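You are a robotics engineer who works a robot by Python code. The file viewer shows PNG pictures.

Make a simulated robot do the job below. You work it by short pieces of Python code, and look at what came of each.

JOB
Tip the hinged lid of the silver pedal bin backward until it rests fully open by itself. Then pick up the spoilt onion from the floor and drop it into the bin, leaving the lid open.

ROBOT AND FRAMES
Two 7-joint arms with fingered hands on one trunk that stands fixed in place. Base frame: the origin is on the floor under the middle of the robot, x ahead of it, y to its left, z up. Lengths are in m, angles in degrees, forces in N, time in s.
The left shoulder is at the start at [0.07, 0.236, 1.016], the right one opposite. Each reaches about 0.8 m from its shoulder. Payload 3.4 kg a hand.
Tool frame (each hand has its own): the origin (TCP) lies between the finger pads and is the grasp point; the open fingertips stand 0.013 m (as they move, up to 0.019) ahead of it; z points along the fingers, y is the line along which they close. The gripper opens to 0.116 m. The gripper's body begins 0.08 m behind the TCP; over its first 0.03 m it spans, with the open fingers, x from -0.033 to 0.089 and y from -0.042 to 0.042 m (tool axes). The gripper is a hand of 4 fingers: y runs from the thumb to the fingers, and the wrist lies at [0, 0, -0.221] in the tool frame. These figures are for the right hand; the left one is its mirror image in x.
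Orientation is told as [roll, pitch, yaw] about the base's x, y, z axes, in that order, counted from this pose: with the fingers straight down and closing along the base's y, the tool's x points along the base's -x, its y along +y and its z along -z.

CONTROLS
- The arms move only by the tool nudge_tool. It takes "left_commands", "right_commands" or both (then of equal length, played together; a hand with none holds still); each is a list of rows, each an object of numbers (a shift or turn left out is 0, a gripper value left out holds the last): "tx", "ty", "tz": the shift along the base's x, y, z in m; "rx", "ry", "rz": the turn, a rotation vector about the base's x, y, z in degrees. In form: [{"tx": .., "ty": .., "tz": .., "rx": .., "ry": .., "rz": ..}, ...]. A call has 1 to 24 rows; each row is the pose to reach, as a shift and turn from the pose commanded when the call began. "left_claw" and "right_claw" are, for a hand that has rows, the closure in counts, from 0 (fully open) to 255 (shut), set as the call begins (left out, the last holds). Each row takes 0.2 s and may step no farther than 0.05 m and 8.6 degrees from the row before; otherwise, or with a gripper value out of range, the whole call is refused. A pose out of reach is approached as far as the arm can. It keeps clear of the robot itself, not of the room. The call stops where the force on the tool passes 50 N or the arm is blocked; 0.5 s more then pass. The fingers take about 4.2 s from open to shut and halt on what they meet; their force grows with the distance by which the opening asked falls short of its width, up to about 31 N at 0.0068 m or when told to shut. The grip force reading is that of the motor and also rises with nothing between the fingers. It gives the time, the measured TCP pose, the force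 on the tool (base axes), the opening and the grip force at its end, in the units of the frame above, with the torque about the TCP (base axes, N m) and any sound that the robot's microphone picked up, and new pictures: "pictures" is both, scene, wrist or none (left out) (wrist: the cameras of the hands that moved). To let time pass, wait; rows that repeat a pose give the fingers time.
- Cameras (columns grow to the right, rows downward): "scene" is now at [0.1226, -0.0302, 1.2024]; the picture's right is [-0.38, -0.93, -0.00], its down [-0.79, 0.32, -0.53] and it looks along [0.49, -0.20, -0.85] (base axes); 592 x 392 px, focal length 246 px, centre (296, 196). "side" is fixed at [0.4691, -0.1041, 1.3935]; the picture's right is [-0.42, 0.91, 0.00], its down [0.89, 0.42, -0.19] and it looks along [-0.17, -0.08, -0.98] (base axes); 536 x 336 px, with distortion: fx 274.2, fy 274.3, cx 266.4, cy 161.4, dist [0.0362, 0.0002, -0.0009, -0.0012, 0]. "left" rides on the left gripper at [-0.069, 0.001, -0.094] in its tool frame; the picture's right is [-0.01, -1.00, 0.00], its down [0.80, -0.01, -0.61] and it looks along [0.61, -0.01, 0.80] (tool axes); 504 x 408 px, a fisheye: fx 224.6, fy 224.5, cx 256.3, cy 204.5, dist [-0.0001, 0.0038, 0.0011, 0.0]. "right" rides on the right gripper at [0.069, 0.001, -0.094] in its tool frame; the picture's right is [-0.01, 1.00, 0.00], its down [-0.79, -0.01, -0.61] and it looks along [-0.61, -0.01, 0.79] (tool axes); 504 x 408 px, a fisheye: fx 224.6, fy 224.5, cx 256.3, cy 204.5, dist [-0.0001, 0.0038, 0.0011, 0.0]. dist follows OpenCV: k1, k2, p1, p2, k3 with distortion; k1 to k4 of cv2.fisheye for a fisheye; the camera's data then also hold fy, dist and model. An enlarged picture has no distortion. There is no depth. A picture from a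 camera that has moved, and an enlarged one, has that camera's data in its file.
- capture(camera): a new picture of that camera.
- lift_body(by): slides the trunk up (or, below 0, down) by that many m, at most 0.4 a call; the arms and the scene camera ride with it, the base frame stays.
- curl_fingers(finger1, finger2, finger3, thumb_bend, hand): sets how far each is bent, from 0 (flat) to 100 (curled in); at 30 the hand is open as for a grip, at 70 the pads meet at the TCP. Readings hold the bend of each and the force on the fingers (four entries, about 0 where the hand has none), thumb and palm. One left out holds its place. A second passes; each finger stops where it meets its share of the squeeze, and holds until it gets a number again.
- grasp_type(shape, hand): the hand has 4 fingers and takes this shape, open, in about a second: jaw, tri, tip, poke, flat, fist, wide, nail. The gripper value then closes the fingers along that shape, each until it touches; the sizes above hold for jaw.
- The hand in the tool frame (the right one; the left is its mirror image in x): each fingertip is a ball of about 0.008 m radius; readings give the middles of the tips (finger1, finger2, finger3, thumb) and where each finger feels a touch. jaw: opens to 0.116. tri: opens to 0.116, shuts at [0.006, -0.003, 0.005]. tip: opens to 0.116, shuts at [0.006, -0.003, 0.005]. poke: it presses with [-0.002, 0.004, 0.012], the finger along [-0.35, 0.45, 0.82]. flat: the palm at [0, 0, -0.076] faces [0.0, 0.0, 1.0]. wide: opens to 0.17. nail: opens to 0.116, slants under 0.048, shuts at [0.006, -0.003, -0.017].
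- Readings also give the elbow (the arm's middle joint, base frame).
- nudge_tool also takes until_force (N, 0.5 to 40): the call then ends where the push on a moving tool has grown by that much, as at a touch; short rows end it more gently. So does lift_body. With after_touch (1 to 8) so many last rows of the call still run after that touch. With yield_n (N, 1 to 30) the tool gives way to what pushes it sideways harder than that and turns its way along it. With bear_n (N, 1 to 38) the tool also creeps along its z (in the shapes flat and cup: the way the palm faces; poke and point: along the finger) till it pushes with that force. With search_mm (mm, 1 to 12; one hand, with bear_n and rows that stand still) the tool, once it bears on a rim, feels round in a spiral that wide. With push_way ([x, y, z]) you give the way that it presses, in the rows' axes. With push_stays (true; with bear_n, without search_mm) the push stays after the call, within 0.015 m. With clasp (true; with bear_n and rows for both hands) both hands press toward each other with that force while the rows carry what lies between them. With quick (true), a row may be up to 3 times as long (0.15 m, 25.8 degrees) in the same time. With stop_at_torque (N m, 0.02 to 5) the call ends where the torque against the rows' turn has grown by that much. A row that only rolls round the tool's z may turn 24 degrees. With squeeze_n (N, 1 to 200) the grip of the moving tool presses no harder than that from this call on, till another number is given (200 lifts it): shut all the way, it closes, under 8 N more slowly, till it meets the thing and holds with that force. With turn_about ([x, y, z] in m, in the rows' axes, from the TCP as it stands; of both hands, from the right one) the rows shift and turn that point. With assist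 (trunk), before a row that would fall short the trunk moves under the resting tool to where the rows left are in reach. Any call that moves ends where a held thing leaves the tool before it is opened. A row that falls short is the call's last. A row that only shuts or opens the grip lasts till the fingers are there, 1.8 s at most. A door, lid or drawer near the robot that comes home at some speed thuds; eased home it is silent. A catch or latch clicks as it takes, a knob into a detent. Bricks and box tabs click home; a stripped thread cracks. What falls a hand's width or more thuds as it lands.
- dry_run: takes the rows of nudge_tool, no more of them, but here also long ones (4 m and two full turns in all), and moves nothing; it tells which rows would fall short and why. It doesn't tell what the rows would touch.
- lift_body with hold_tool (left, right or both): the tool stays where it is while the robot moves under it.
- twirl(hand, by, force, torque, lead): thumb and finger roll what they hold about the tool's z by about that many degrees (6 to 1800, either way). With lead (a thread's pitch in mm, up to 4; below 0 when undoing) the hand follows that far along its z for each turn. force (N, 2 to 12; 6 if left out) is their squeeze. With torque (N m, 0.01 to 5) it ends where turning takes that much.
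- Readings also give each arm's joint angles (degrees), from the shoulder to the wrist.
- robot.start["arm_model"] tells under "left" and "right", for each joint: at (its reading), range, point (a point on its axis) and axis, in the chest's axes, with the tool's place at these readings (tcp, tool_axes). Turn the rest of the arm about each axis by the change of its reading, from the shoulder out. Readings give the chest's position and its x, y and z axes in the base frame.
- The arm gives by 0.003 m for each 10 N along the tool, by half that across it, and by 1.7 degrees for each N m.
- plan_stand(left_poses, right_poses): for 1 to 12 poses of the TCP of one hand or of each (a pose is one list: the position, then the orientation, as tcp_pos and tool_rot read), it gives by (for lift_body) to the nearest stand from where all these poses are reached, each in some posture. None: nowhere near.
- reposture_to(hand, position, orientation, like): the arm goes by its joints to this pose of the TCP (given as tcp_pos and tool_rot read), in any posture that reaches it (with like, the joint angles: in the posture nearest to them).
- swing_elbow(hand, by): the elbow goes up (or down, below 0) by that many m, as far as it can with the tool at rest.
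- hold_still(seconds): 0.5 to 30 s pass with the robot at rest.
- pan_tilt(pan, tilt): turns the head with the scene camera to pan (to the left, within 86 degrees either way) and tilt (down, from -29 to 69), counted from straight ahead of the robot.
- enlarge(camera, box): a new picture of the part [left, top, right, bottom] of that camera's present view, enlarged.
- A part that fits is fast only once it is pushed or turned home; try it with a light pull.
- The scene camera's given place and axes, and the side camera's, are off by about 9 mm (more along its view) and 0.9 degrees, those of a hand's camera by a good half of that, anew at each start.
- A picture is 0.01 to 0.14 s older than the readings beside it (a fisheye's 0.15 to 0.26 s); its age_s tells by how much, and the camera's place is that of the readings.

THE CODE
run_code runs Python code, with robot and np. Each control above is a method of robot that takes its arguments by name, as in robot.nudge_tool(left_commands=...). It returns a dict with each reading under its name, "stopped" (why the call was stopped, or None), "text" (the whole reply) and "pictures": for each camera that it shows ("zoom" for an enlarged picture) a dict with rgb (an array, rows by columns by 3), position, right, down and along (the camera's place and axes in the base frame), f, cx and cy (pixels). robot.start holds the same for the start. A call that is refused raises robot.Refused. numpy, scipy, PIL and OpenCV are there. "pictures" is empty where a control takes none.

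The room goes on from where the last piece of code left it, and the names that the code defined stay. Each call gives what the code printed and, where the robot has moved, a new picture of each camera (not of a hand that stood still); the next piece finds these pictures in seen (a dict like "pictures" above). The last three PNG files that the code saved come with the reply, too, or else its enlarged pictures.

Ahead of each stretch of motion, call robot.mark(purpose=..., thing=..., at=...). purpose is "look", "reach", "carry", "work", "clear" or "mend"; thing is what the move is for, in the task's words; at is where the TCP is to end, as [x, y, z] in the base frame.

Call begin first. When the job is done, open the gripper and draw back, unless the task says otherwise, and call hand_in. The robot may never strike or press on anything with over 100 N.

Request:
begin()

```text
The code runs in /workdir/runs/start0.
time: 0.0
left_tcp_pos: [0.3489, 0.0194, 0.7521]
left_tool_rot: [-0.1, 0.2, -0.2]
left_ft_force: [-0.1, 0.1, 0.6]
left_ft_torque: [0.0, -0.01, 0.01]
left_opening: 0.1159
left_grasp_force: 0.0
left_shape: jaw
left_bend: [30.0, 30.0, 30.0, 30.0]
left_finger forces: [0.0, 0.0, 0.0, 0.0, 0.0, 0.0]
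left_fingertips: [[-0.0185, 0.0661, 0.0049], [0.019, 0.065, 0.0061], [0.0194, -0.0657, 0.0051], [-0.0195, -0.0662, 0.0051]]
left_joint angles: [51.1, 18.0, -63.1, 116.7, 59.8, -115.2, 172.6]
left_elbow: [0.2874, 0.2977, 0.8582]
right_tcp_pos: [0.3902, -0.4048, 0.82]
right_tool_rot: [0.0, 0.1, 0.1]
right_ft_force: [0.6, 0.5, -0.2]
right_ft_torque: [0.01, -0.02, 0.03]
right_opening: 0.1159
right_grasp_force: 0.0
right_shape: jaw
right_bend: [30.0, 30.0, 30.0, 30.0]
right_finger forces: [0.0, 0.0, 0.0, 0.1, 0.0, 0.0]
right_fingertips: [[0.0183, 0.0664, 0.0051], [-0.0195, 0.0664, 0.0052], [-0.0192, -0.0662, 0.0048], [0.0196, -0.0665, 0.0045]]
right_joint angles: [13.0, 78.6, -2.0, 114.4, 84.2, -104.7, -64.9]
right_elbow: [0.1112, -0.5066, 0.9699]
trunk travel left (down, up): [-0.523, 0.417]
chest position: [0.0023, -0.0019, 1.0164]
chest axes: [[1.0, 0.0, -0.0021], [0.0, 1.0, 0.0014], [0.0021, -0.0014, 1.0]]
head pan, tilt: [-22.2, 58.0]
at 0 s; pictures: scene, right, left, side
```

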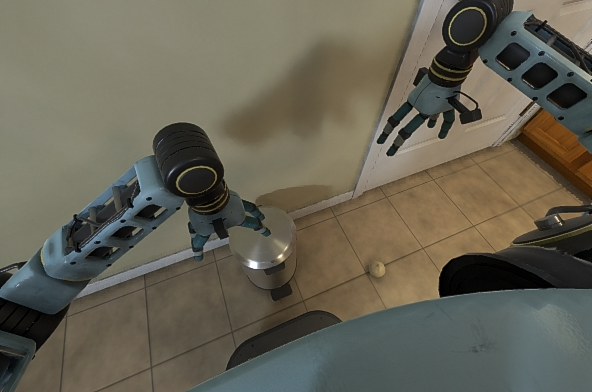

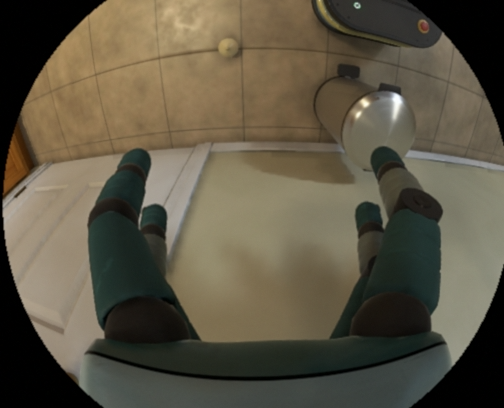

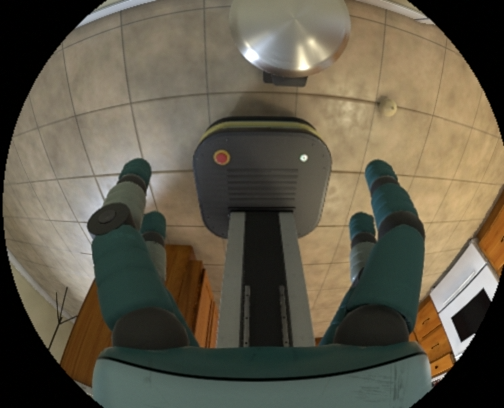

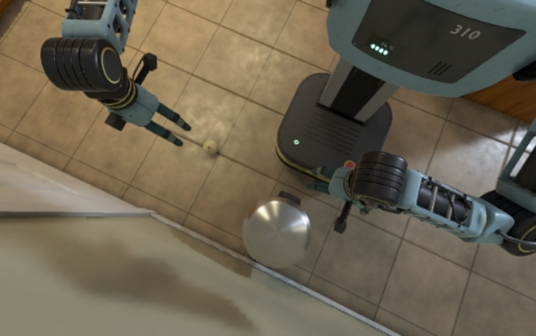

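```python
from PIL import Image
S=robot.start
print(S.keys())
for k,p in S['pictures'].items():
    print(k,{a:(b if a!='rgb' else b.shape) for a,b in p.items()})
print(S['arm_model'])
z1=robot.enlarge(camera='scene',box=[210,190,330,310])
z2=robot.enlarge(camera='side',box=[225,175,335,285])
z3=robot.enlarge(camera='left',box=[215,0,365,110])
for z in (z1,z2,z3):
    print({a:(b if a!='rgb' else b.shape) for a,b in z['pictures']['zoom'].items()})
```

```text
dict_keys(['stopped', 'text', 'time', 'left_tcp_pos', 'left_tool_rot', 'left_ft_force', 'left_ft_torque', 'left_opening', 'left_grasp_force', 'left_shape', 'left_bend', 'left_finger forces', 'left_fingertips', 'left_joint angles', 'left_elbow', 'right_tcp_pos', 'right_tool_rot', 'right_ft_force', 'right_ft_torque', 'right_opening', 'right_grasp_force', 'right_shape', 'right_bend', 'right_finger forces', 'right_fingertips', 'right_joint angles', 'right_elbow', 'trunk travel left (down, up)', 'chest position', 'chest axes', 'head pan, tilt', 'pictures', 'arm_model'])
scene {'position': array([ 0.1226, -0.0302,  1.2024]), 'right': array([-3.778e-01, -9.259e-01, -5.000e-04]), 'down': array([-0.7866,  0.3212, -0.5274]), 'along': array([ 0.4885, -0.1989, -0.8496]), 'f': 246.0, 'cx': 296.0, 'cy': 196.0, 'age_s': 0.037, 'rgb': (392, 592, 3)}
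right {'position': array([ 0.3207, -0.4059,  0.9151]), 'right': array([1.03e-02, 1.00e+00, 7.00e-04]), 'down': array([ 0.795 , -0.0086,  0.6066]), 'along': array([ 0.6065, -0.0057, -0.795 ]), 'f': 224.6, 'cx': 256.3, 'cy': 204.5, 'fy': 224.5, 'dist': array([-0.0001,  0.0038,  0.0011,  0.    ]), 'model': 'fisheye', 'age_s': 0.202, 'rgb': (408, 504, 3)}
left {'position': array([0.418 , 0.021 , 0.8472]), 'right': array([ 0.0059, -1.    ,  0.0012]), 'down': array([-0.7942, -0.004 ,  0.6076]), 'along': array([-0.6076, -0.0044, -0.7942]), 'f': 224.6, 'cx': 256.3, 'cy': 204.5, 'fy': 224.5, 'dist': array([-0.0001,  0.0038,  0.0011,  0.    ]), 'model': 'fisheye', 'age_s': 0.193, 'rgb': (408, 504, 3)}
side {'position': array([ 0.4691, -0.1041,  1.3935]), 'right': array([-0.4244,  0.9055,  0.    ]), 'down': array([ 0.889 ,  0.4167, -0.1896]), 'along': array([-0.1717, -0.0805, -0.9819]), 'f': 274.2, 'cx': 266.4, 'cy': 161.4, 'fy': 274.3, 'dist': array([ 0.0362,  0.0002, -0.0009, -0.0012,  0.    ]), 'model': 'radial', 'age_s': 0.081, 'rgb': (336, 536, 3)}
{'left': {'at': [51.06, 17.98, -63.06, 116.67, 59.83, -115.24, 172.61], 'range': [[-66.0, 170.0], [-23.0, 147.0], [-147.0, 147.0], [2.0, 144.0], [-164.0, 164.0], [-115.0, 115.0], [-172.0, 172.0]], 'point': [[0.0678, 0.1706, 0.0], [0.0678, 0.2375, -0.0001], [0.1286, 0.2627, -0.049], [0.2848, 0.2974, -0.1581], [0.3212, 0.2074, -0.1292], [0.3444, 0.0225, -0.0405], [0.3446, 0.0223, -0.0955]], 'axis': [[0.0, -1.0, 0.0014], [0.6269, 0.0011, 0.7791], [-0.7411, -0.3078, 0.5967], [-0.4499, -0.432, -0.7817], [-0.1126, 0.8957, -0.4302], [-0.992, -0.1259, -0.0024], [-0.0029, 0.0039, 1.0]], 'slides': [False, False, False, False, False, False, False], 'tcp': [0.3451, 0.0216, -0.2619], 'tool_axes': [[-1.0, 0.0028, -0.003], [0.0028, 1.0, -0.0039],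 [0.0029, -0.0039, -1.0]]}, 'right': {'at': [12.99, 78.6, -2.02, 114.44, 84.15, -104.67, -64.88], 'range': [[-66.0, 170.0], [-23.0, 147.0], [-147.0, 147.0], [2.0, 144.0], [-164.0, 164.0], [-115.0, 115.0], [-172.0, 172.0]], 'point': [[0.0678, -0.1678, 0.0005], [0.0678, -0.2347, 0.0006], [0.0715, -0.3152, -0.0151], [0.1082, -0.5027, -0.0462], [0.206, -0.4881, -0.0241], [0.3865, -0.403, 0.0285], [0.3867, -0.4032, -0.0265]], 'axis': [[0.0, -1.0, 0.0014], [-0.9739, -0.0003, -0.2269], [0.0448, -0.9805, -0.1911], [-0.1879, -0.1962, 0.9624], [0.8747, 0.4123, 0.2548], [0.4253, -0.905, 0.0044], [0.0034, -0.0033, -1.0]], 'slides': [False, False, False, False, False, False, False], 'tcp': [0.3873, -0.4038, -0.193], 'tool_axes': [[-1.0, -0.0009, -0.0034], [-0.0009, 1.0, -0.0033], [0.0034, -0.0033, -1.0]]}}
{'position': array([ 0.1226, -0.0302,  1.2024]), 'right': array([-3.778e-01, -9.259e-01, -5.000e-04]), 'down': array([-0.7866,  0.3212, -0.5274]), 'along': array([ 0.4885, -0.1989, -0.8496]), 'f': 803.7, 'cx': 380.9, 'cy': 19.6, 'age_s': 0.037, 'rgb': (392, 592, 3)}
{'position': array([ 0.4691, -0.1041,  1.3935]), 'right': array([-0.4244,  0.9055,  0.    ]), 'down': array([ 0.889 ,  0.4167, -0.1896]), 'along': array([-0.1717, -0.0805, -0.9819]), 'f': 832.4, 'cx': 226.7, 'cy': -41.3, 'age_s': 0.081, 'rgb': (332, 536, 3)}
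{'position': array([0.418 , 0.021 , 0.8472]), 'right': array([ 0.0059, -1.    ,  0.0012]), 'down': array([-0.7942, -0.004 ,  0.6076]), 'along': array([-0.6076, -0.0044, -0.7942]), 'f': 485.7, 'cx': 127.8, 'cy': 715.4, 'age_s': 0.193, 'rgb': (504, 504, 3)}
at 0 s; pictures: 002_zoom.png, 003_zoom.png, 004_zoom.png
```

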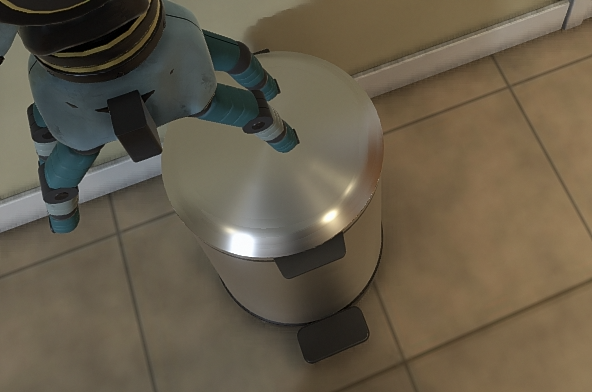

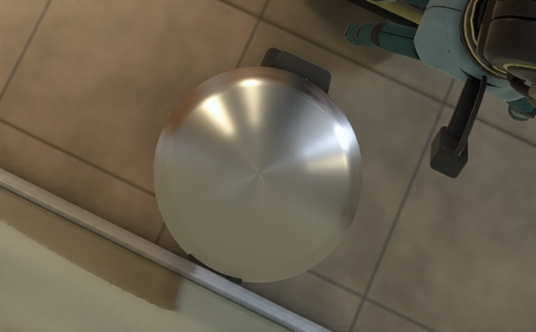

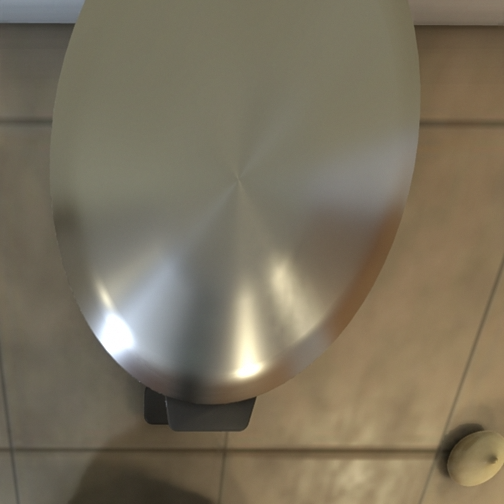

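```python
import cv2
def ray(p,u,v):
    if p.get('model')=='fisheye':
        K=np.array([[p['f'],0,p['cx']],[0,p['fy'],p['cy']],[0,0,1.]])
        x,y=cv2.fisheye.undistortPoints(np.array([[[u,v]]],float),K,np.array(p['dist'],float))[0,0]
    elif p.get('model')=='radial':
        K=np.array([[p['f'],0,p['cx']],[0,p['fy'],p['cy']],[0,0,1.]])
        x,y=cv2.undistortPoints(np.array([[[u,v]]],float),K,np.array(p['dist'],float))[0,0]
    else:
        x,y=(u-p['cx'])/p['f'],(v-p['cy'])/p['f']
    d=x*p['right']+y*p['down']+p['along']
    return np.array(p['position']),d/np.linalg.norm(d)
def proj(p,X):
    X=np.atleast_2d(np.array(X,float))-p['position']
    c=np.stack([X@p['right'],X@p['down'],X@p['along']],1)
    if p.get('model')=='fisheye':
        r=np.hypot(c[:,0],c[:,1]);th=np.arctan2(r,c[:,2]);k=p['dist']
        td=th*(1+k[0]*th**2+k[1]*th**4+k[2]*th**6+k[3]*th**8)
        return np.stack([p['f']*td*c[:,0]/r+p['cx'],p['fy']*td*c[:,1]/r+p['cy']],1)
    if p.get('model')=='radial':
        K=np.array([[p['f'],0,p['cx']],[0,p['fy'],p['cy']],[0,0,1.]])
        return cv2.projectPoints(c,np.zeros(3),np.zeros(3),K,np.array(p['dist'],float))[0][:,0]
    return np.stack([p['f']*c[:,0]/c[:,2]+p['cx'],p['f']*c[:,1]/c[:,2]+p['cy']],1)
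def tri(*rs):
    A=np.zeros((3,3));b=np.zeros(3)
    for o,d in rs:
        M=np.eye(3)-np.outer(d,d);A+=M;b+=M@o
    X=np.linalg.solve(A,b)
    return X.round(4),[round(float(np.linalg.norm(np.cross(X-o,d))),4) for o,d in rs]
def atz(r,z):
    o,d=r;return (o+d*(z-o[2])/d[2]).round(4)
Z1,Z2,Z3=[z['pictures']['zoom'] for z in (z1,z2,z3)]
print('apex',tri(ray(Z2,259,174),ray(Z3,239,180)))
Z4=robot.enlarge(camera='right',box=[305,55,425,175])['pictures']['zoom']
Z5=robot.enlarge(camera='scene',box=[245,245,305,305])['pictures']['zoom']
Z6=robot.enlarge(camera='scene',box=[355,247,400,292])['pictures']['zoom']
```

```text
apex (array([ 0.5052, -0.0466,  0.397 ]), [0.0052, 0.0052])
at 0 s; pictures: 005_zoom.png, 006_zoom.png, 007_zoom.png
```

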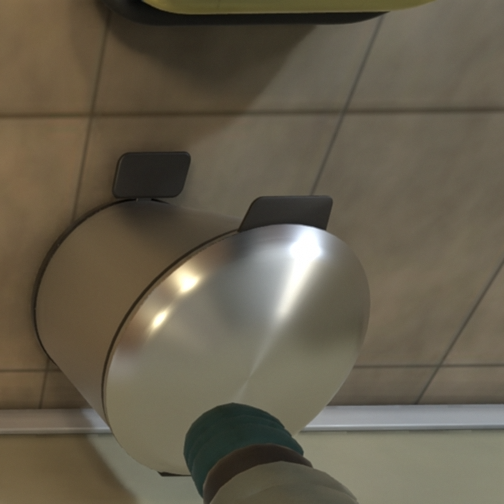

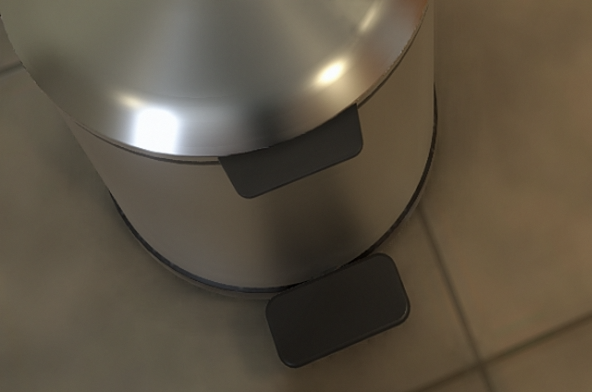

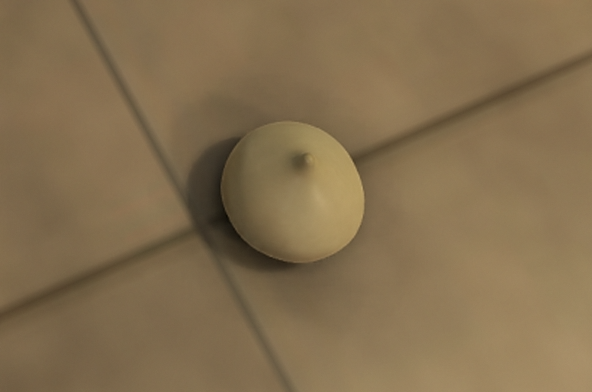

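```python
Z7=robot.enlarge(camera='right',box=[208,27,248,67])['pictures']['zoom']
Z8=robot.enlarge(camera='side',box=[190,128,230,168])['pictures']['zoom']
Z9=robot.enlarge(camera='left',box=[366,85,406,125])['pictures']['zoom']
```

```text
at 0 s; pictures: 008_zoom.png, 009_zoom.png, 010_zoom.png
```

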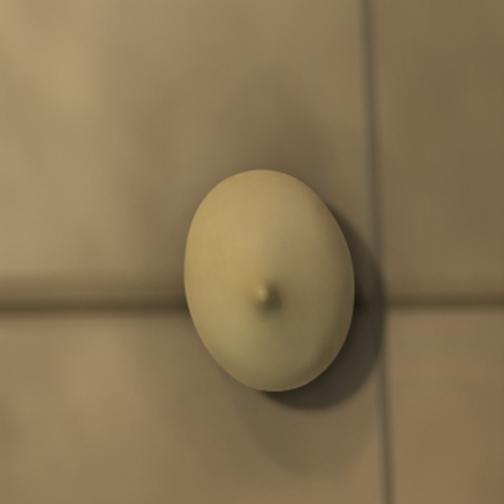

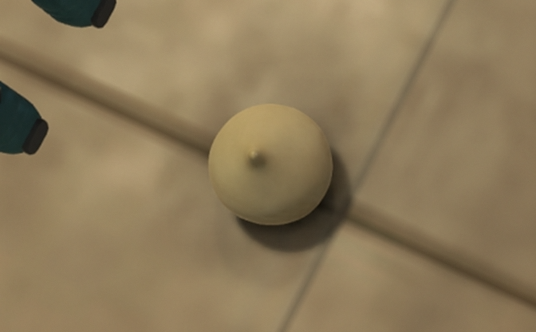

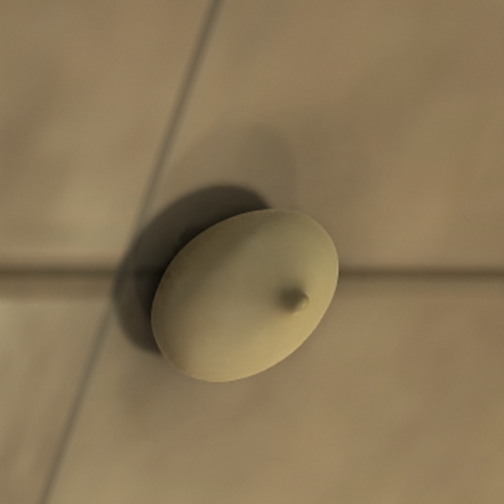

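```python
print('onion tip',tri(ray(Z6,307,157),ray(Z7,263,295),ray(Z8,254,154),ray(Z9,302,302)))
print('onion c',tri(ray(Z6,293,192),ray(Z7,269,281),ray(Z8,270,164),ray(Z9,245,296)))
for Z,u,v,w in((Z6,293,192,140),(Z8,270,164,123)):
    print(atz(ray(Z,u,v),0.033), w/Z['f']*((atz(ray(Z,u,v),0.033)-Z['position'])@Z['along']))
print('tile cross',tri(ray(Z6,199,229),ray(Z7,379,305),ray(Z8,341,211),ray(Z9,123,274)))
for Z,u,v in ((Z6,199,229),(Z7,379,305),(Z8,341,211),(Z9,123,274)): print(atz(ray(Z,u,v),0))
# tab corners: +y corner, -y corner
print('tab +y',tri(ray(Z5,243,200),ray(Z4,334,196),ray(Z2,333,72),ray(Z3,168,431)))
print('tab -y',tri(ray(Z5,364,152),ray(Z4,255,196),ray(Z2,268,46),ray(Z3,247,431)))
print('pedal c',tri(ray(Z5,338,309),ray(Z4,152,174)))
Za=robot.enlarge(camera='side',box=[245,245,295,285])['pictures']['zoom']
Zb=robot.enlarge(camera='scene',box=[240,195,300,235])['pictures']['zoom']
Zc=robot.enlarge(camera='right',box=[335,130,395,190])['pictures']['zoom']
```

```text
onion tip (array([ 0.2857, -0.5068,  0.0695]), [0.0034, 0.0052, 0.0063, 0.0037])
onion c (array([ 0.2796, -0.5096,  0.0215]), [0.0041, 0.0062, 0.0074, 0.0046])
[ 0.2741 -0.5054  0.033 ] 0.07590473466150328
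[ 0.2884 -0.5042  0.033 ] 0.07546832889093541
tile cross (array([ 0.2853, -0.4629, -0.0075]), [0.0037, 0.0044, 0.0059, 0.0039])
[ 0.2805 -0.4598  0.    ]
[ 0.2816 -0.4605  0.    ]
[ 0.2921 -0.4598  0.    ]
[ 0.2881 -0.4625  0.    ]
tab +y (array([ 0.3563, -0.014 ,  0.3523]), [0.0043, 0.0038, 0.0065, 0.0017])
tab -y (array([ 0.3573, -0.0873,  0.3528]), [0.0038, 0.0073, 0.0119, 0.0018])
pedal c (array([ 0.3441, -0.0505,  0.0477]), [0.0005, 0.0005])
at 0 s; pictures: 011_zoom.png, 012_zoom.png, 013_zoom.png
```

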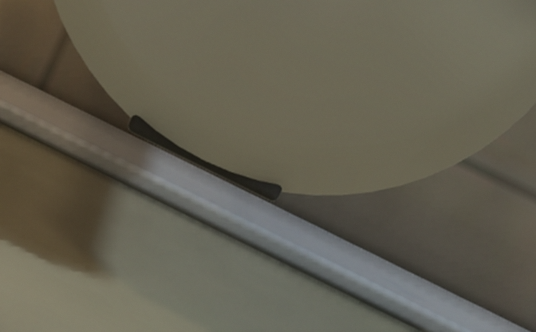

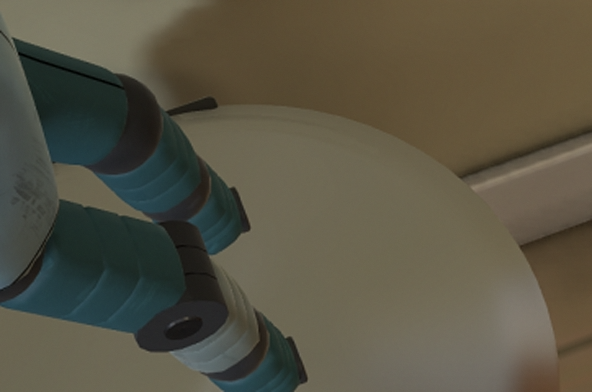

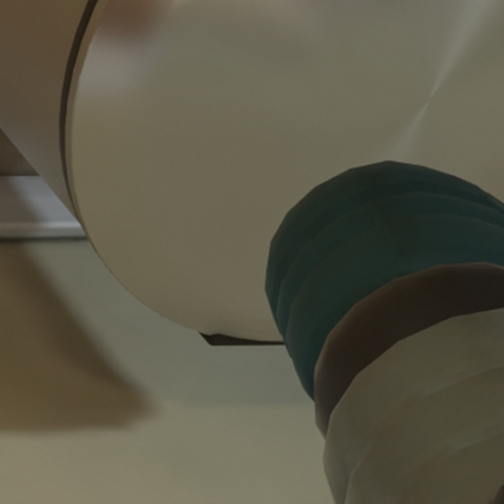

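```python
print('apex',tri(ray(Z2,259,174),ray(Z3,239,180),ray(Zc,427,103)))
print('hinge -y back corner',tri(ray(Za,128,129),ray(Zb,213,96),ray(Zc,211,345)))
print('hinge +y back corner',atz(ray(Za,277,200),0.355),atz(ray(Za,128,129),0.355))
# lid outline
for Z,pts in ((Z2,[(154,175),(258,67),(362,175),(260,283),(183,101),(333,102),(335,249)]),(Z3,[(50,180),(420,100),(196,403),(100,350),(340,326),(65,276),(400,222)]),(Z4,[(104,400),(369,300),(285,225),(160,286),(208,248),(346,380)])):
    P=np.array([atz(ray(Z,*q),0.36) for q in pts])
    A=np.c_[2*P[:,:2],np.ones(len(P))];s=np.linalg.lstsq(A,(P[:,:2]**2).sum(1),rcond=None)[0]
    print(s[:2],np.sqrt(s[2]+s[0]**2+s[1]**2))
print('skirting foot',atz(ray(Z4,50,408),0),atz(ray(Z4,450,405),0),atz(ray(Z3,30,24),0),atz(ray(Z3,470,25),0),atz(ray(Z1,460,64),0),atz(ray(Z1,20,225),0))
print('wall top of skirting',tri(ray(Z4,50,433),ray(Z1,460,42)))
for z in (0.06,0.08,0.1): print(atz(ray(Z4,50,433),z),atz(ray(Z1,460,39),z),atz(ray(Z2,50,212),z))
```

```text
apex (array([ 0.5042, -0.0467,  0.3864]), [0.0067, 0.0046, 0.0044])
hinge -y back corner (array([ 0.63  , -0.0805,  0.3491]), [0.0072, 0.0069, 0.0055])
hinge +y back corner [ 0.6348 -0.0078  0.355 ] [ 0.6358 -0.0779  0.355 ]
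[ 0.51023172 -0.04308235] 0.1255173020370889
[ 0.50228413 -0.04809637] 0.12418907358624978
[ 0.49843064 -0.05056258] 0.12459067270194095
skirting foot [ 0.6772 -0.112   0.    ] [0.6792 0.5895 0.    ] [0.6844 0.1245 0.    ] [ 0.6867 -0.3386  0.    ] [ 0.6807 -0.4028  0.    ] [0.6811 0.3351 0.    ]
wall top of skirting (array([ 0.4966, -0.2656,  0.4812]), [0.0141, 0.0141])
[ 0.6975 -0.1234  0.06  ] [ 0.6953 -0.4041  0.06  ] [ 0.7114 -0.2913  0.06  ]
[ 0.6887 -0.13    0.08  ] [ 0.6853 -0.3976  0.08  ] [ 0.7078 -0.2885  0.08  ]
[ 0.6799 -0.1366  0.1   ] [ 0.6753 -0.391   0.1   ] [ 0.7042 -0.2857  0.1   ]
at 0 s; pictures: none, as the robot has not moved
```

```python
from scipy.spatial.transform import Rotation as Ro, Slerp
from scipy.optimize import least_squares
R0=np.diag([-1.,1,-1])
def rot2R(r): return Ro.from_euler('xyz',r,degrees=True).as_matrix()@R0
def R2rot(R): return Ro.from_matrix(R@R0.T).as_euler('xyz',degrees=True).round(1)
def Rv(ax,a): return Ro.from_rotvec(np.radians(a)*np.array(ax,float)/np.linalg.norm(ax)).as_matrix()
AM=S['arm_model']
def fk(h,q):
    m=AM[h];R=np.eye(3);t=np.zeros(3);pts=[]
    for i in range(7):
        p=np.array(m['point'][i]);pts.append(R@p+t)
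        Ri=Rv(m['axis'][i],q[i]-m['at'][i]);t=R@(p-Ri@p)+t;R=R@Ri
    return R@np.array(m['tcp'])+t,R@np.array(m['tool_axes']).T,np.array(pts)
def ik(h,P,R,q0,zc):
    c=np.array([0.0023,-0.0019,zc]);rg=np.array(AM[h]['range'])
    q0=np.clip(q0,rg[:,0]+.1,rg[:,1]-.1)
    def f(q):
        p,Rr,_=fk(h,q)
        return np.r_[(p+c-P)*1000,Ro.from_matrix(Rr@R.T).as_rotvec()*300,(q-q0)*0.01]
    s=least_squares(f,q0,bounds=(rg[:,0],rg[:,1]))
    return s.x,np.linalg.norm(s.fun[:6]),fk(h,s.x)[2]+c
def handR(yaw,down,roll):
    # tool z heading 'yaw', pitched 'down' below level; roll about the vertical before tilting
    return Rv([0,0,1],yaw)@Rv([0,1,0],-(90-down))@Rv([0,0,1],roll)@R0
fd=np.array([0.35,0.45,0.82])
for yaw,down,roll in ((-25,40,-90),(-30,35,-90),(-35,35,-90),(-20,45,-120),(0,35,-90)):
    R=handR(yaw,down,roll);R2=handR(yaw,15,roll)
    print(yaw,down,roll,'finger',(R@fd).round(2),R2rot(R))
    for zc in (0.85,0.77):
        q,e,pts=ik('left',np.array([0.36,-0.05,0.33]),R,np.array(S['left_joint angles']),zc)
        q2,e2,pts2=ik('left',np.array([0.64,-0.05,0.60]),R2,q,zc)
        print('  ',zc,q.round(0),round(e,1),pts[3].round(2),pts[5].round(2),'|',q2.round(0),round(e2,1),pts2[3].round(2))
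    print(robot.plan_stand(left_poses=[[0.33,-0.05,0.33,*map(float,R2rot(R))],[0.64,-0.05,0.60,*map(float,R2rot(R2))]])['text'])
print(robot.plan_stand(right_poses=[[0.284,-0.507,0.03,0,0,0],[0.49,-0.05,0.45,0,0,0],[0.49,-0.05,0.3,0,0,0]])['text'])
print(robot.plan_stand(right_poses=[[0.284,-0.507,0.03,0,0,0]])['text'])
```

```text
-25 40 -90 finger [ 0.98 -0.07 -0.18] [  50.   -0. -115.]
   0.85 [  59.   -1. -141.   88.   -7.  -68.  128.] 0.0 [0.29 0.21 0.69] [0.21 0.02 0.47] | [  91.   10. -128.   85.  -10.  -47.  127.] 0.0 [0.34 0.26 0.84]
   0.77 [  72.    2. -137.  107.    0.  -75.  124.] 0.0 [0.32 0.23 0.66] [0.21 0.02 0.47] | [ 102.   14. -124.   93.    2.  -46.  119.] 0.0 [0.34 0.28 0.81]
by: -0.2
-30 35 -90 finger [ 0.98 -0.16 -0.1 ] [  55.    0. -120.]
   0.85 [  60.   -2. -146.   87.  -15.  -68.  133.] 0.0 [0.29 0.21 0.69] [0.2  0.04 0.46] | [  94.   10. -133.   85.  -16.  -42.  136.] 0.0 [0.34 0.26 0.85]
   0.77 [  73.    1. -143.  107.   -8.  -74.  129.] 0.0 [0.33 0.22 0.67] [0.2  0.04 0.46] | [ 106.   14. -130.   93.   -4.  -40.  128.] 0.0 [0.34 0.28 0.83]
by: -0.2
-35 35 -90 finger [ 0.96 -0.25 -0.1 ] [  55.   -0. -125.]
   0.85 [  61.   -0. -147.   88.  -19.  -64.  133.] 0.0 [0.3  0.22 0.7 ] [0.21 0.05 0.46] | [  94.   12. -133.   84.  -24.  -37.  140.] 0.0 [0.34 0.27 0.85]
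   0.77 [  75.    3. -144.  107.  -12.  -70.  129.] 0.0 [0.33 0.23 0.68] [0.21 0.05 0.46] | [ 106.   16. -130.   92.  -12.  -34.  132.] 0.0 [0.33 0.29 0.83]
by: -0.2
-20 45 -120 finger [ 0.95 -0.26 -0.18] [  40.9   20.7 -132.2]
   0.85 [  65.   -7. -144.   88.    7.  -67.  102.] 0.0 [0.3  0.19 0.71] [0.21 0.   0.49] | [  95.    4. -134.   84.   -2.  -53.  102.] 0.0 [0.35 0.23 0.86]
   0.77 [  78.   -5. -139.  106.   14.  -73.  100.] 0.0 [0.33 0.2  0.69] [0.21 0.   0.49] | [ 106.    8. -130.   93.    8.  -51.   95.] 0.0 [0.34 0.25 0.83]
by: -0.2
0 35 -90 finger [ 0.93  0.35 -0.1 ] [ 55.   0. -90.]
   0.85 [  49.  -11. -136.   73.    4.  -85.  135.] 0.0 [0.26 0.16 0.66] [ 0.18 -0.05  0.46] | [  85.   -2. -121.   74.   10.  -72.  118.] 0.0 [0.34 0.2  0.81]
   0.77 [  63.   -9. -133.   94.   12.  -95.  135.] 0.0 [0.3  0.17 0.63] [ 0.18 -0.05  0.46] | [  96.    1. -117.   83.   19.  -74.  113.] 0.0 [0.34 0.21 0.78]
by: -0.3
by: -0.5
by: -0.5
at 0 s; pictures: scene, side
```

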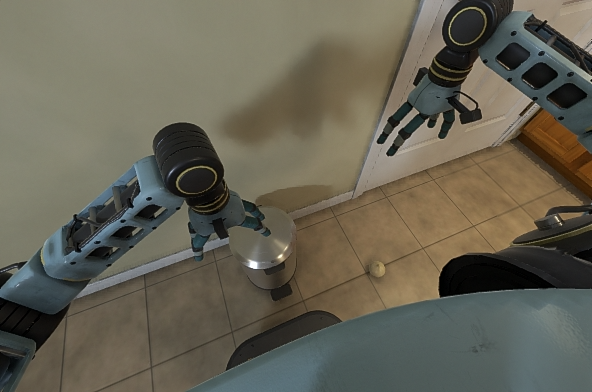

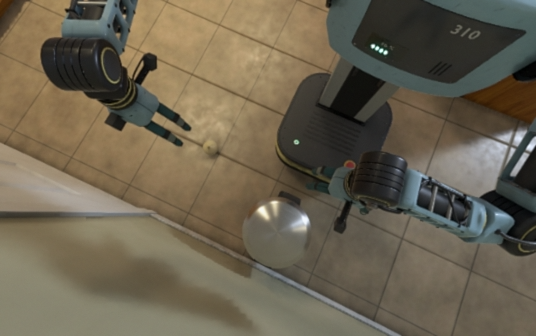

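```python
def row(dp,dR):
    rv=Ro.from_matrix(dR).as_rotvec(degrees=True)
    return dict(tx=float(dp[0]),ty=float(dp[1]),tz=float(dp[2]),rx=float(rv[0]),ry=float(rv[1]),rz=float(rv[2]))
P0=np.array(S['left_tcp_pos']);RL0=rot2R(S['left_tool_rot'])
off=np.array([0,0,0.22])
Ra=handR(-25,40,-90);Rb=handR(-25,20,-90)
W=[([0.33,-0.05,0.36],Ra),([0.365,-0.05,0.33],Ra),([0.40,-0.05,0.48],handR(-25,33,-90)),([0.50,-0.05,0.575],handR(-25,27,-90)),([0.65,-0.05,0.60],Rb)]
print(robot.dry_run(left_commands=[row(np.array(p)+off-P0,R@RL0.T) for p,R in W])['text'])
robot.mark(purpose='reach',thing='lid of the silver pedal bin',at=[0.355,-0.05,0.335])
r=robot.grasp_type(shape='poke',hand='left')
r=robot.lift_body(by=-0.22)
print(r['text'])
```

```text
every row is in reach
left fingertips at the last pose, as now bent (base frame): [[0.665, -0.078, 0.881], [0.681, -0.043, 0.881], [0.64, -0.024, 0.757], [0.624, -0.059, 0.757]]
time: 4.8
left_tcp_pos: [0.3484, 0.0189, 0.5335]
left_tool_rot: [0.0, 0.2, -0.2]
left_ft_force: [-0.6, 0.0, -0.1]
left_ft_torque: [0.0, 0.01, 0.0]
left_opening: 0.0
left_grasp_force: 0.0
left_shape: poke
left_bend: [73.0, 73.0, 73.0, 28.0]
left_finger forces: [0.1, 0.0, 0.0, 0.0, 0.1, 0.0]
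left_fingertips: [[-0.0193, 0.0136, -0.0211], [0.0195, 0.0126, -0.0203], [0.0184, -0.0123, -0.0208], [-0.0001, 0.0002, 0.0062]]
left_joint angles: [51.0, 17.9, -62.9, 116.6, 59.8, -115.5, 172.5]
left_elbow: [0.2879, 0.2962, 0.6395]
right_tcp_pos: [0.3894, -0.4061, 0.6009]
right_tool_rot: [0.0, 0.1, 0.0]
right_ft_force: [1.2, 0.0, -2.0]
right_ft_torque: [0.01, 0.04, 0.01]
right_opening: 0.1159
right_grasp_force: 0.1
right_shape: jaw
right_bend: [30.0, 30.0, 30.0, 30.0]
right_finger forces: [0.0, 0.0, 0.0, 0.0, 0.0, 0.0]
right_fingertips: [[0.0183, 0.0664, 0.0051], [-0.0195, 0.0664, 0.0052], [-0.0192, -0.0662, 0.0048], [0.0196, -0.0665, 0.0045]]
right_joint angles: [12.9, 78.6, -1.8, 114.5, 84.3, -104.8, -64.9]
right_elbow: [0.1118, -0.505, 0.7454]
trunk travel left (down, up): [-0.303, 0.637]
chest position: [0.0008, -0.0005, 0.7971]
chest axes: [[1.0, 0.0, -0.0022], [0.0, 1.0, 0.0014], [0.0022, -0.0014, 1.0]]
head pan, tilt: [-22.2, 58.0]
at 5 s; pictures: scene, right, left, side
```

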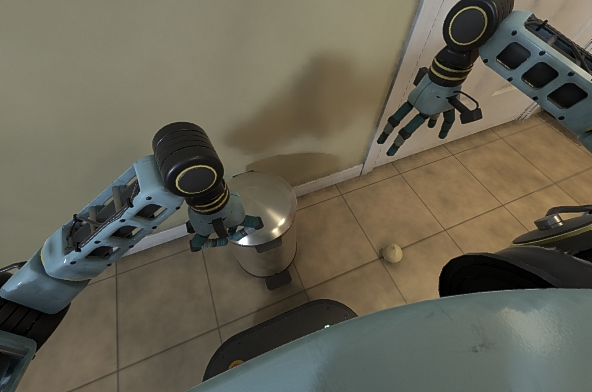

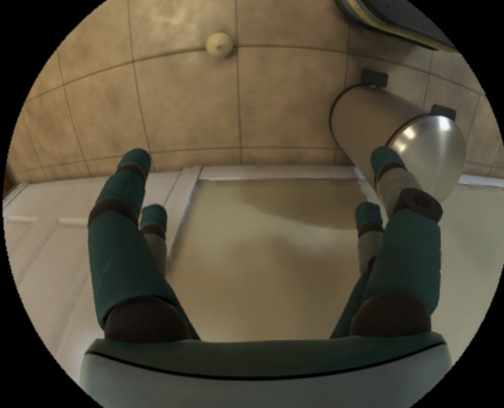

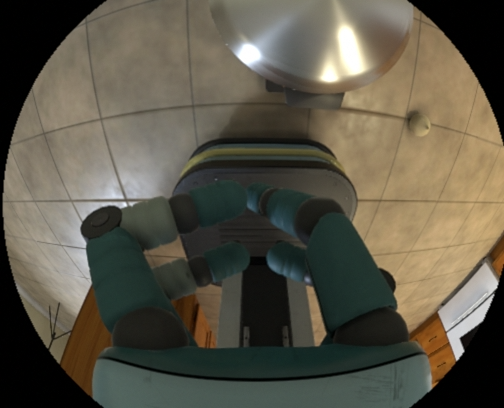

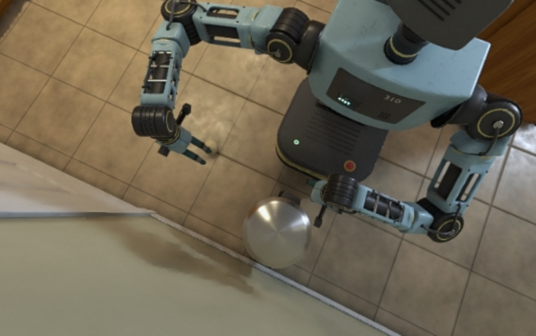

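```python
V1=dict(seen)
Y1=robot.enlarge(camera='left',box=[270,70,360,125])['pictures']['zoom']
Y2=robot.enlarge(camera='right',box=[415,90,470,140])['pictures']['zoom']
Y3=robot.enlarge(camera='scene',box=[240,222,300,262])['pictures']['zoom']
```

```text
at 5 s; pictures: 026_zoom.png, 027_zoom.png, 028_zoom.png
```

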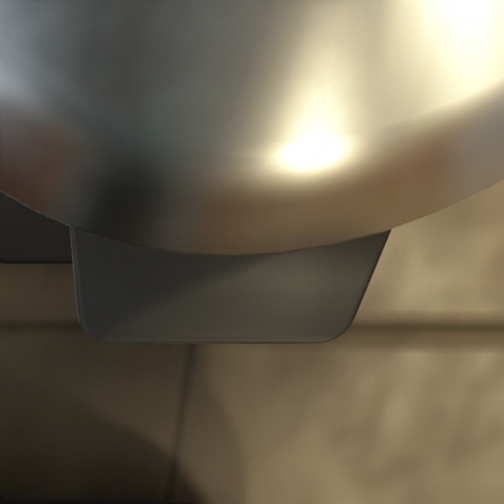

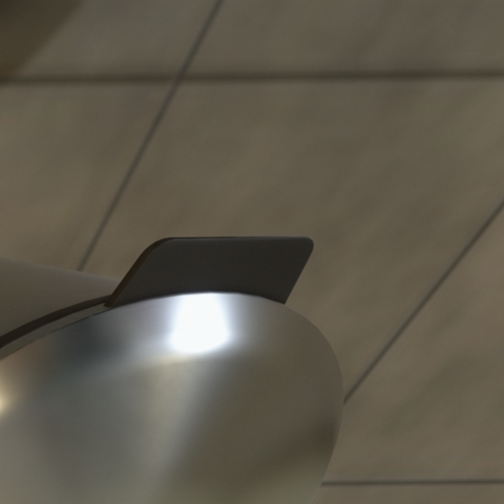

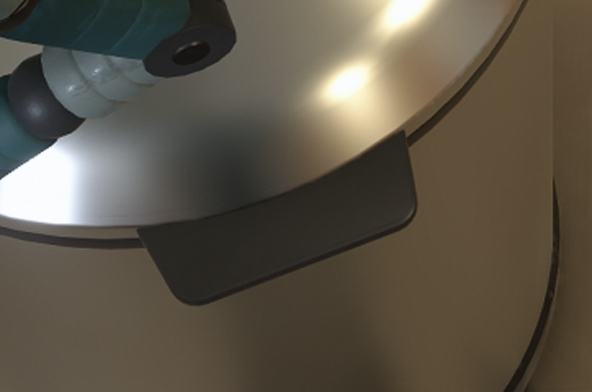

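```python
Y4=robot.enlarge(camera='scene',box=[215,160,305,220])['pictures']['zoom']
Y5=robot.enlarge(camera='right',box=[196,22,246,72])['pictures']['zoom']
Y6=robot.enlarge(camera='scene',box=[360,234,420,274])['pictures']['zoom']
```

```text
at 5 s; pictures: 029_zoom.png, 030_zoom.png, 031_zoom.png
```

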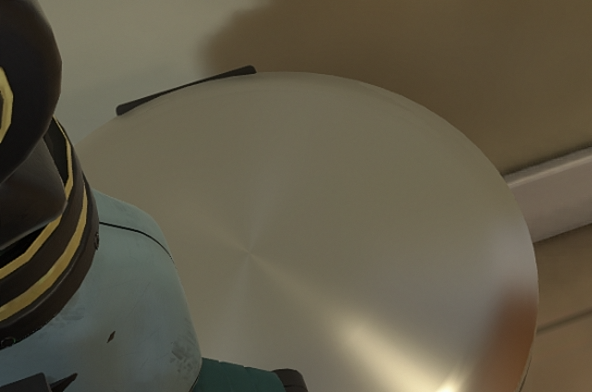

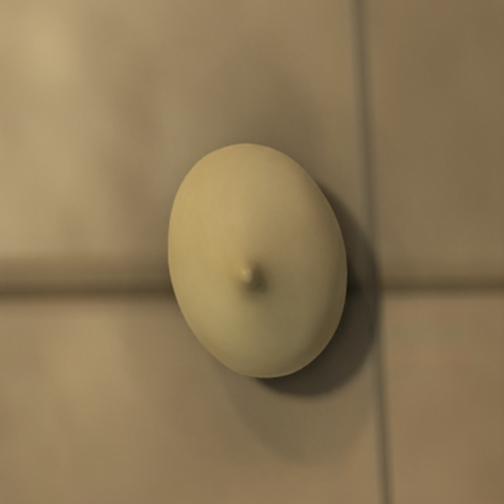

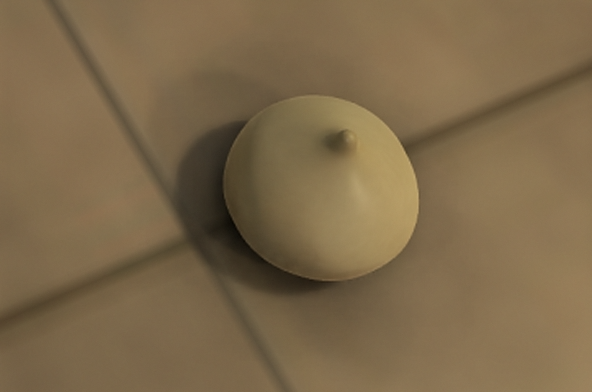

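```python
OBS={
'tabP':[('scene',Z5,243,199),('right',Z4,334,196),('side',Z2,333,72),('left',Z3,168,431),('left',Y1,83,342),('right',Y2,318,236),('scene',Y3,188,306)],
'tabM':[('scene',Z5,364,151),('right',Z4,256,196),('side',Z2,268,46),('left',Z3,247,431),('left',Y1,345,342),('right',Y2,162,238),('scene',Y3,419,214)],
'rootP':[('scene',Z5,218,157),('left',Y1,72,226),('scene',Y3,136,229)],
'rootM':[('scene',Z5,357,104),('left',Y1,391,230),('scene',Y3,405,130),('right',Y2,111,305),('right',Z4,240,231)],
'apex':[('side',Z2,259,174),('left',Z3,239,180),('right',Zc,427,103),('scene',Y4,247,252)],
'hM':[('side',Za,128,129),('scene',Zb,214,96),('right',Zc,211,345),('scene',Y4,254,64)],
'hP':[('side',Za,277,200),('scene',Y4,115,107)],
'otip':[('scene',Z6,307,157),('right',Z7,263,295),('side',Z8,254,154),('left',Z9,302,302),('right',Y5,247,274),('scene',Y6,347,137)],
'oc':[('scene',Z6,293,192),('right',Z7,269,281),('side',Z8,270,164),('left',Z9,245,296),('right',Y5,257,263),('scene',Y6,321,188)],
'f_cross':[('scene',Z6,199,229),('right',Z7,379,305),('side',Z8,341,211),('left',Z9,123,274),('right',Y5,375,287),('scene',Y6,193,238)],
'f_cross2':[('left',Y1,194,331),('right',Y2,180,78)],
}
cams=['scene','side','left','right']
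def corr(p,e):
    q=dict(p);M=np.stack([p['right'],p['down'],p['along']],1)
    M2=M@Ro.from_rotvec(e[:3]).as_matrix()
    q['right'],q['down'],q['along']=M2.T;q['position']=p['position']+M@e[3:]
    return q
def BA():
    names=list(OBS)
    X0=np.concatenate([tri(*[ray(p,u,v) for c,p,u,v in OBS[n]])[0] for n in names])
    def f(x):
        E=x[:24].reshape(4,6);X=x[24:].reshape(-1,3);res=[]
        for n,P in zip(names,X):
            for c,p,u,v in OBS[n]:
                o,d=ray(corr(p,E[cams.index(c)]),u,v);w=P-o
                res+=list(np.cross(w/np.linalg.norm(w),d)/0.002)
            if n.startswith('f_'):res.append(P[2]/0.001)
        for i in range(4):
            k=1 if i<2 else .55
            res+=list(E[i,:3]/(k*0.009))+list(E[i,3:]/(k*np.array([.004,.004,.007])))
        return np.array(res)
    s=least_squares(f,np.r_[np.zeros(24),X0])
    sd=np.sqrt(np.diag(np.linalg.inv(s.jac.T@s.jac)))
    for n,P,e in zip(names,s.x[24:].reshape(-1,3),sd[24:].reshape(-1,3)):print(n,P.round(4),e.round(4))
    print(s.cost,s.x[:24].reshape(4,6).round(4))
    return dict(zip(cams,s.x[:24].reshape(4,6)))
E=BA()
print('lid front',atz(ray(corr(Y1,E['left']),232,254),0.357))
print('skirt foot',atz(ray(corr(Y4,E['scene']),560,235),0))
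for z in(.06,.08,.1):print(z,atz(ray(corr(Y4,E['scene']),560,157),z),atz(ray(corr(Z4,E['right']),50,434),z),atz(ray(corr(Za,E['side']),300,248),z))
```

```text
tabP [ 0.3652 -0.0223  0.1925] [0.0021 0.0019 0.0022]
tabM [ 0.3678 -0.1116  0.2182] [0.002  0.0019 0.0019]
rootP [ 0.3966 -0.0163  0.1864] [0.0021 0.002  0.004 ]
rootM [ 0.3974 -0.1199  0.2208] [0.002  0.0019 0.002 ]
apex [ 0.5533 -0.0581  0.2118] [0.0025 0.0021 0.0032]
hM [ 0.6873 -0.0917  0.1766] [0.0032 0.0025 0.0042]
hP [ 0.6854 -0.0069  0.1991] [0.0045 0.0027 0.0069]
otip [ 0.3055 -0.5583 -0.0056] [0.0026 0.0028 0.0049]
oc [ 0.2992 -0.5643 -0.0586] [0.0027 0.003  0.0053]
f_cross [ 0.306  -0.4985 -0.0073] [0.0025 0.0024 0.001 ]
f_cross2 [ 0.3161 -0.062   0.023 ] [0.0023 0.0022 0.001 ]
4289.5817604718295 [[ 0.0101 -0.0172 -0.0873  0.0197  0.0385  0.0301]
 [-0.0042 -0.0215  0.0039 -0.0029  0.0027 -0.0178]
 [-0.0074  0.0129  0.0153 -0.0286 -0.0315 -0.0188]
 [-0.0065 -0.0307 -0.0354 -0.0263 -0.0488  0.096 ]]
lid front [ 0.4122 -0.027   0.357 ]
skirt foot [ 0.6507 -0.2666  0.    ]
0.06 [ 0.6739 -0.2712  0.06  ] [ 0.67   -0.2185  0.06  ] [0.7264 0.019  0.06  ]
0.08 [ 0.6608 -0.2659  0.08  ] [ 0.6612 -0.2242  0.08  ] [0.7227 0.0172 0.08  ]
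0.1 [ 0.6476 -0.2607  0.1   ] [ 0.6524 -0.2299  0.1   ] [0.7189 0.0154 0.1   ]
at 5 s; pictures: none, as the robot has not moved
```

```python
for n in OBS: print(n,tri(*[ray(p,u,v) for c,p,u,v in OBS[n]]))
del OBS['f_cross2']
E=BA()
print('lid front',atz(ray(corr(Y1,E['left']),232,254),0.357))
print('skirt foot',atz(ray(corr(Y4,E['scene']),560,235),0))
for z in(.06,.08,.1):print(z,atz(ray(corr(Y4,E['scene']),560,157),z),atz(ray(corr(Z4,E['right']),50,434),z),atz(ray(corr(Za,E['side']),300,248),z))
```

```text
tabP (array([ 0.3557, -0.0158,  0.3552]), [0.0027, 0.0033, 0.0083, 0.0016, 0.0023, 0.0046, 0.0043])
tabM (array([ 0.3563, -0.0862,  0.3566]), [0.0029, 0.0054, 0.0136, 0.0021, 0.0024, 0.0063, 0.0001])
rootP (array([ 0.3826, -0.013 ,  0.3506]), [0.0012, 0.0004, 0.0012])
rootM (array([ 0.3788, -0.0893,  0.3584]), [0.0013, 0.0046, 0.002, 0.0027, 0.0022])
apex (array([ 0.5037, -0.0482,  0.3874]), [0.0079, 0.0029, 0.0045, 0.0039])
hM (array([ 0.6282, -0.083 ,  0.3528]), [0.0094, 0.0051, 0.0059, 0.0051])
hP (array([ 0.6357, -0.0124,  0.3448]), [0.0055, 0.0055])
otip (array([ 0.2845, -0.5056,  0.0721]), [0.0025, 0.0036, 0.0077, 0.0046, 0.0047, 0.0022])
oc (array([ 0.2784, -0.5084,  0.0244]), [0.0032, 0.0045, 0.0089, 0.0054, 0.005, 0.002])
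f_cross (array([ 0.2843, -0.4614, -0.0036]), [0.0033, 0.0029, 0.0073, 0.0044, 0.0046, 0.0014])
f_cross2 (array([ 0.3211, -0.0589,  0.2909]), [0.0253, 0.0253])
tabP [ 0.356  -0.0161  0.3528] [0.0019 0.0018 0.0026]
tabM [ 0.3563 -0.0847  0.3544] [0.0019 0.0018 0.0023]
rootP [ 0.3822 -0.0114  0.3528] [0.0019 0.0018 0.0038]
rootM [ 0.3815 -0.089   0.3543] [0.0019 0.0018 0.0023]
apex [ 0.5023 -0.0496  0.3877] [0.0023 0.0019 0.0032]
hM [ 0.6263 -0.0833  0.355 ] [0.0029 0.0023 0.0039]
hP [ 0.6266 -0.0133  0.3558] [0.0039 0.0025 0.006 ]
otip [ 0.2855 -0.5033  0.0784] [0.0025 0.0027 0.0047]
oc [ 0.2793 -0.5059  0.0318] [0.0026 0.0028 0.005 ]
f_cross [ 2.854e-01 -4.602e-01  2.000e-04] [0.0025 0.0024 0.001 ]
38.97627160239813 [[ 0.0051 -0.0024 -0.0049 -0.0011  0.0038 -0.0014]
 [ 0.0034  0.0002  0.0058  0.0019 -0.0026  0.008 ]
 [-0.0011 -0.0022  0.0028 -0.0009  0.0007 -0.0005]
 [ 0.0001  0.0005  0.001  -0.0018  0.0017  0.0053]]
lid front [ 0.3769 -0.0506  0.357 ]
skirt foot [ 0.6831 -0.2764  0.    ]
0.06 [ 0.708  -0.2857  0.06  ] [ 0.7026 -0.1252  0.06  ] [0.6905 0.0362 0.06  ]
0.08 [ 0.6952 -0.2801  0.08  ] [ 0.6937 -0.1318  0.08  ] [0.6871 0.034  0.08  ]
0.1 [ 0.6824 -0.2745  0.1   ] [ 0.6849 -0.1384  0.1   ] [0.6837 0.0319 0.1   ]
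at 5 s; pictures: none, as the robot has not moved
```

```python
last=r
def pose(h): return np.array(last[h+'_tcp_pos']),rot2R(last[h+'_tool_rot'])
def rows_for(h,path):
    p0,Rc=pose(h);out=[];pp,Rp=p0,Rc;mx=[0,0]
    for p,R in path:
        mx[0]=max(mx[0],np.linalg.norm(p-pp));mx[1]=max(mx[1],np.degrees(Ro.from_matrix(R@Rp.T).magnitude()))
        out.append(row(p-p0,R@Rc.T));pp,Rp=p,R
    print(h,len(out),'rows, max step',np.round(mx,3))
    return out
def bez(C,t):
    C=[np.array(c,float) for c in C]
    while len(C)>1:C=[(1-t)*a+t*b for a,b in zip(C,C[1:])]
    return C[0]
def slerp(Ra,Rb,t): return Ro.from_rotvec(Ro.from_matrix(Rb@Ra.T).as_rotvec()*np.clip(t,0,1)).as_matrix()@Ra
def ease(t,k=0.5): t=np.clip(t,0,1);return (1-k)*t+k*(3*t*t-2*t**3)
def show(r,h):
    print('stopped',r['stopped'],'t',r['time'])
    for k in ('tcp_pos','tool_rot','ft_force','ft_torque','opening','grasp_force','finger forces','joint angles','elbow'):print(' ',k,r[h+'_'+k])
    print('  chest',r['chest position'],[l for l in r['text'].splitlines() if not l.startswith(('left_','right_','chest','head','trunk','time')) or 'touch' in l])
TIP=np.array([0,0,0.0062])
Ra=handR(-25,30,-90)
p0,Rc=pose('left')
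pe=np.array([0.338,-0.029,0.334])-Ra@TIP
N=22
path=[(bez([p0,[0.325,-0.005,0.45],[0.30,-0.026,0.337],pe],ease(i/N)),slerp(Rc,Ra,ease(i/19,0.4))) for i in range(1,N+1)]
rw=rows_for('left',path)
d=robot.dry_run(left_commands=rw);print(d['text'])
if d['text'].startswith('every row'):
    robot.mark(purpose='reach',thing='lid of the silver pedal bin',at=[0.363,-0.027,0.337])
    last=robot.nudge_tool(left_commands=rw);show(last,'left')
```

```text
left 22 rows, max step [0.015 7.858]
every row is in reach
left fingertips at the last pose, as now bent (base frame): [[0.314, -0.037, 0.359], [0.329, -0.003, 0.358], [0.318, 0.002, 0.337], [0.336, -0.028, 0.334]]
stopped None t 9.6
  tcp_pos [0.3328, -0.0268, 0.3376]
  tool_rot [59.6, 0.1, -115.1]
  ft_force [-0.1, -1.1, 0.4]
  ft_torque [-0.01, 0.02, -0.03]
  opening 0.0
  grasp_force 0.1
  finger forces [0.0, 0.0, 0.0, 0.1, 0.0, 0.0]
  joint angles [47.4, 18.3, -126.5, 103.8, -31.4, -77.0, 112.7]
  elbow [0.2538, 0.2989, 0.602]
  chest [0.0005, -0.0005, 0.797] ["left joints allow a turn about the tool's z of: [300.0, -160.0]"]
at 10 s; pictures: scene, left, side
```

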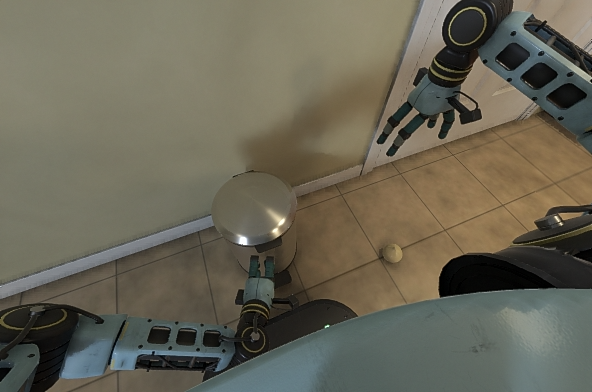

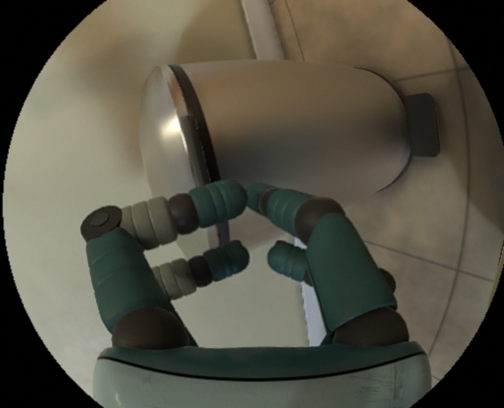

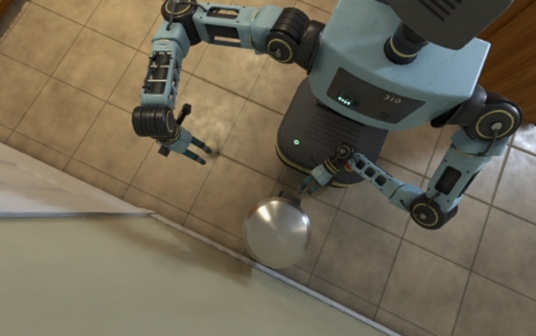

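```python
X1=robot.enlarge(camera='left',box=[150,95,290,235])['pictures']['zoom']
X2=robot.enlarge(camera='side',box=[268,170,328,215])['pictures']['zoom']
def overlay(p,pts,name):
    im=np.ascontiguousarray(p['rgb']).copy()
    for u,v in proj(p,pts):cv2.circle(im,(int(round(u)),int(round(v))),3,(255,0,0),1)
    Image.fromarray(im).save(name)
pts=[[0.356,-0.0161,0.354],[0.356,-0.0847,0.354],[0.356,-0.0847,0.350],[0.3815,-0.0875,0.354],[0.338,-0.029,0.334],[0.368,-0.029,0.334]]
overlay(corr(X1,E['left']),pts,'a.png');overlay(corr(X2,E['side']),pts,'b.png')
```

```text
at 10 s; pictures: a.png, b.png
```

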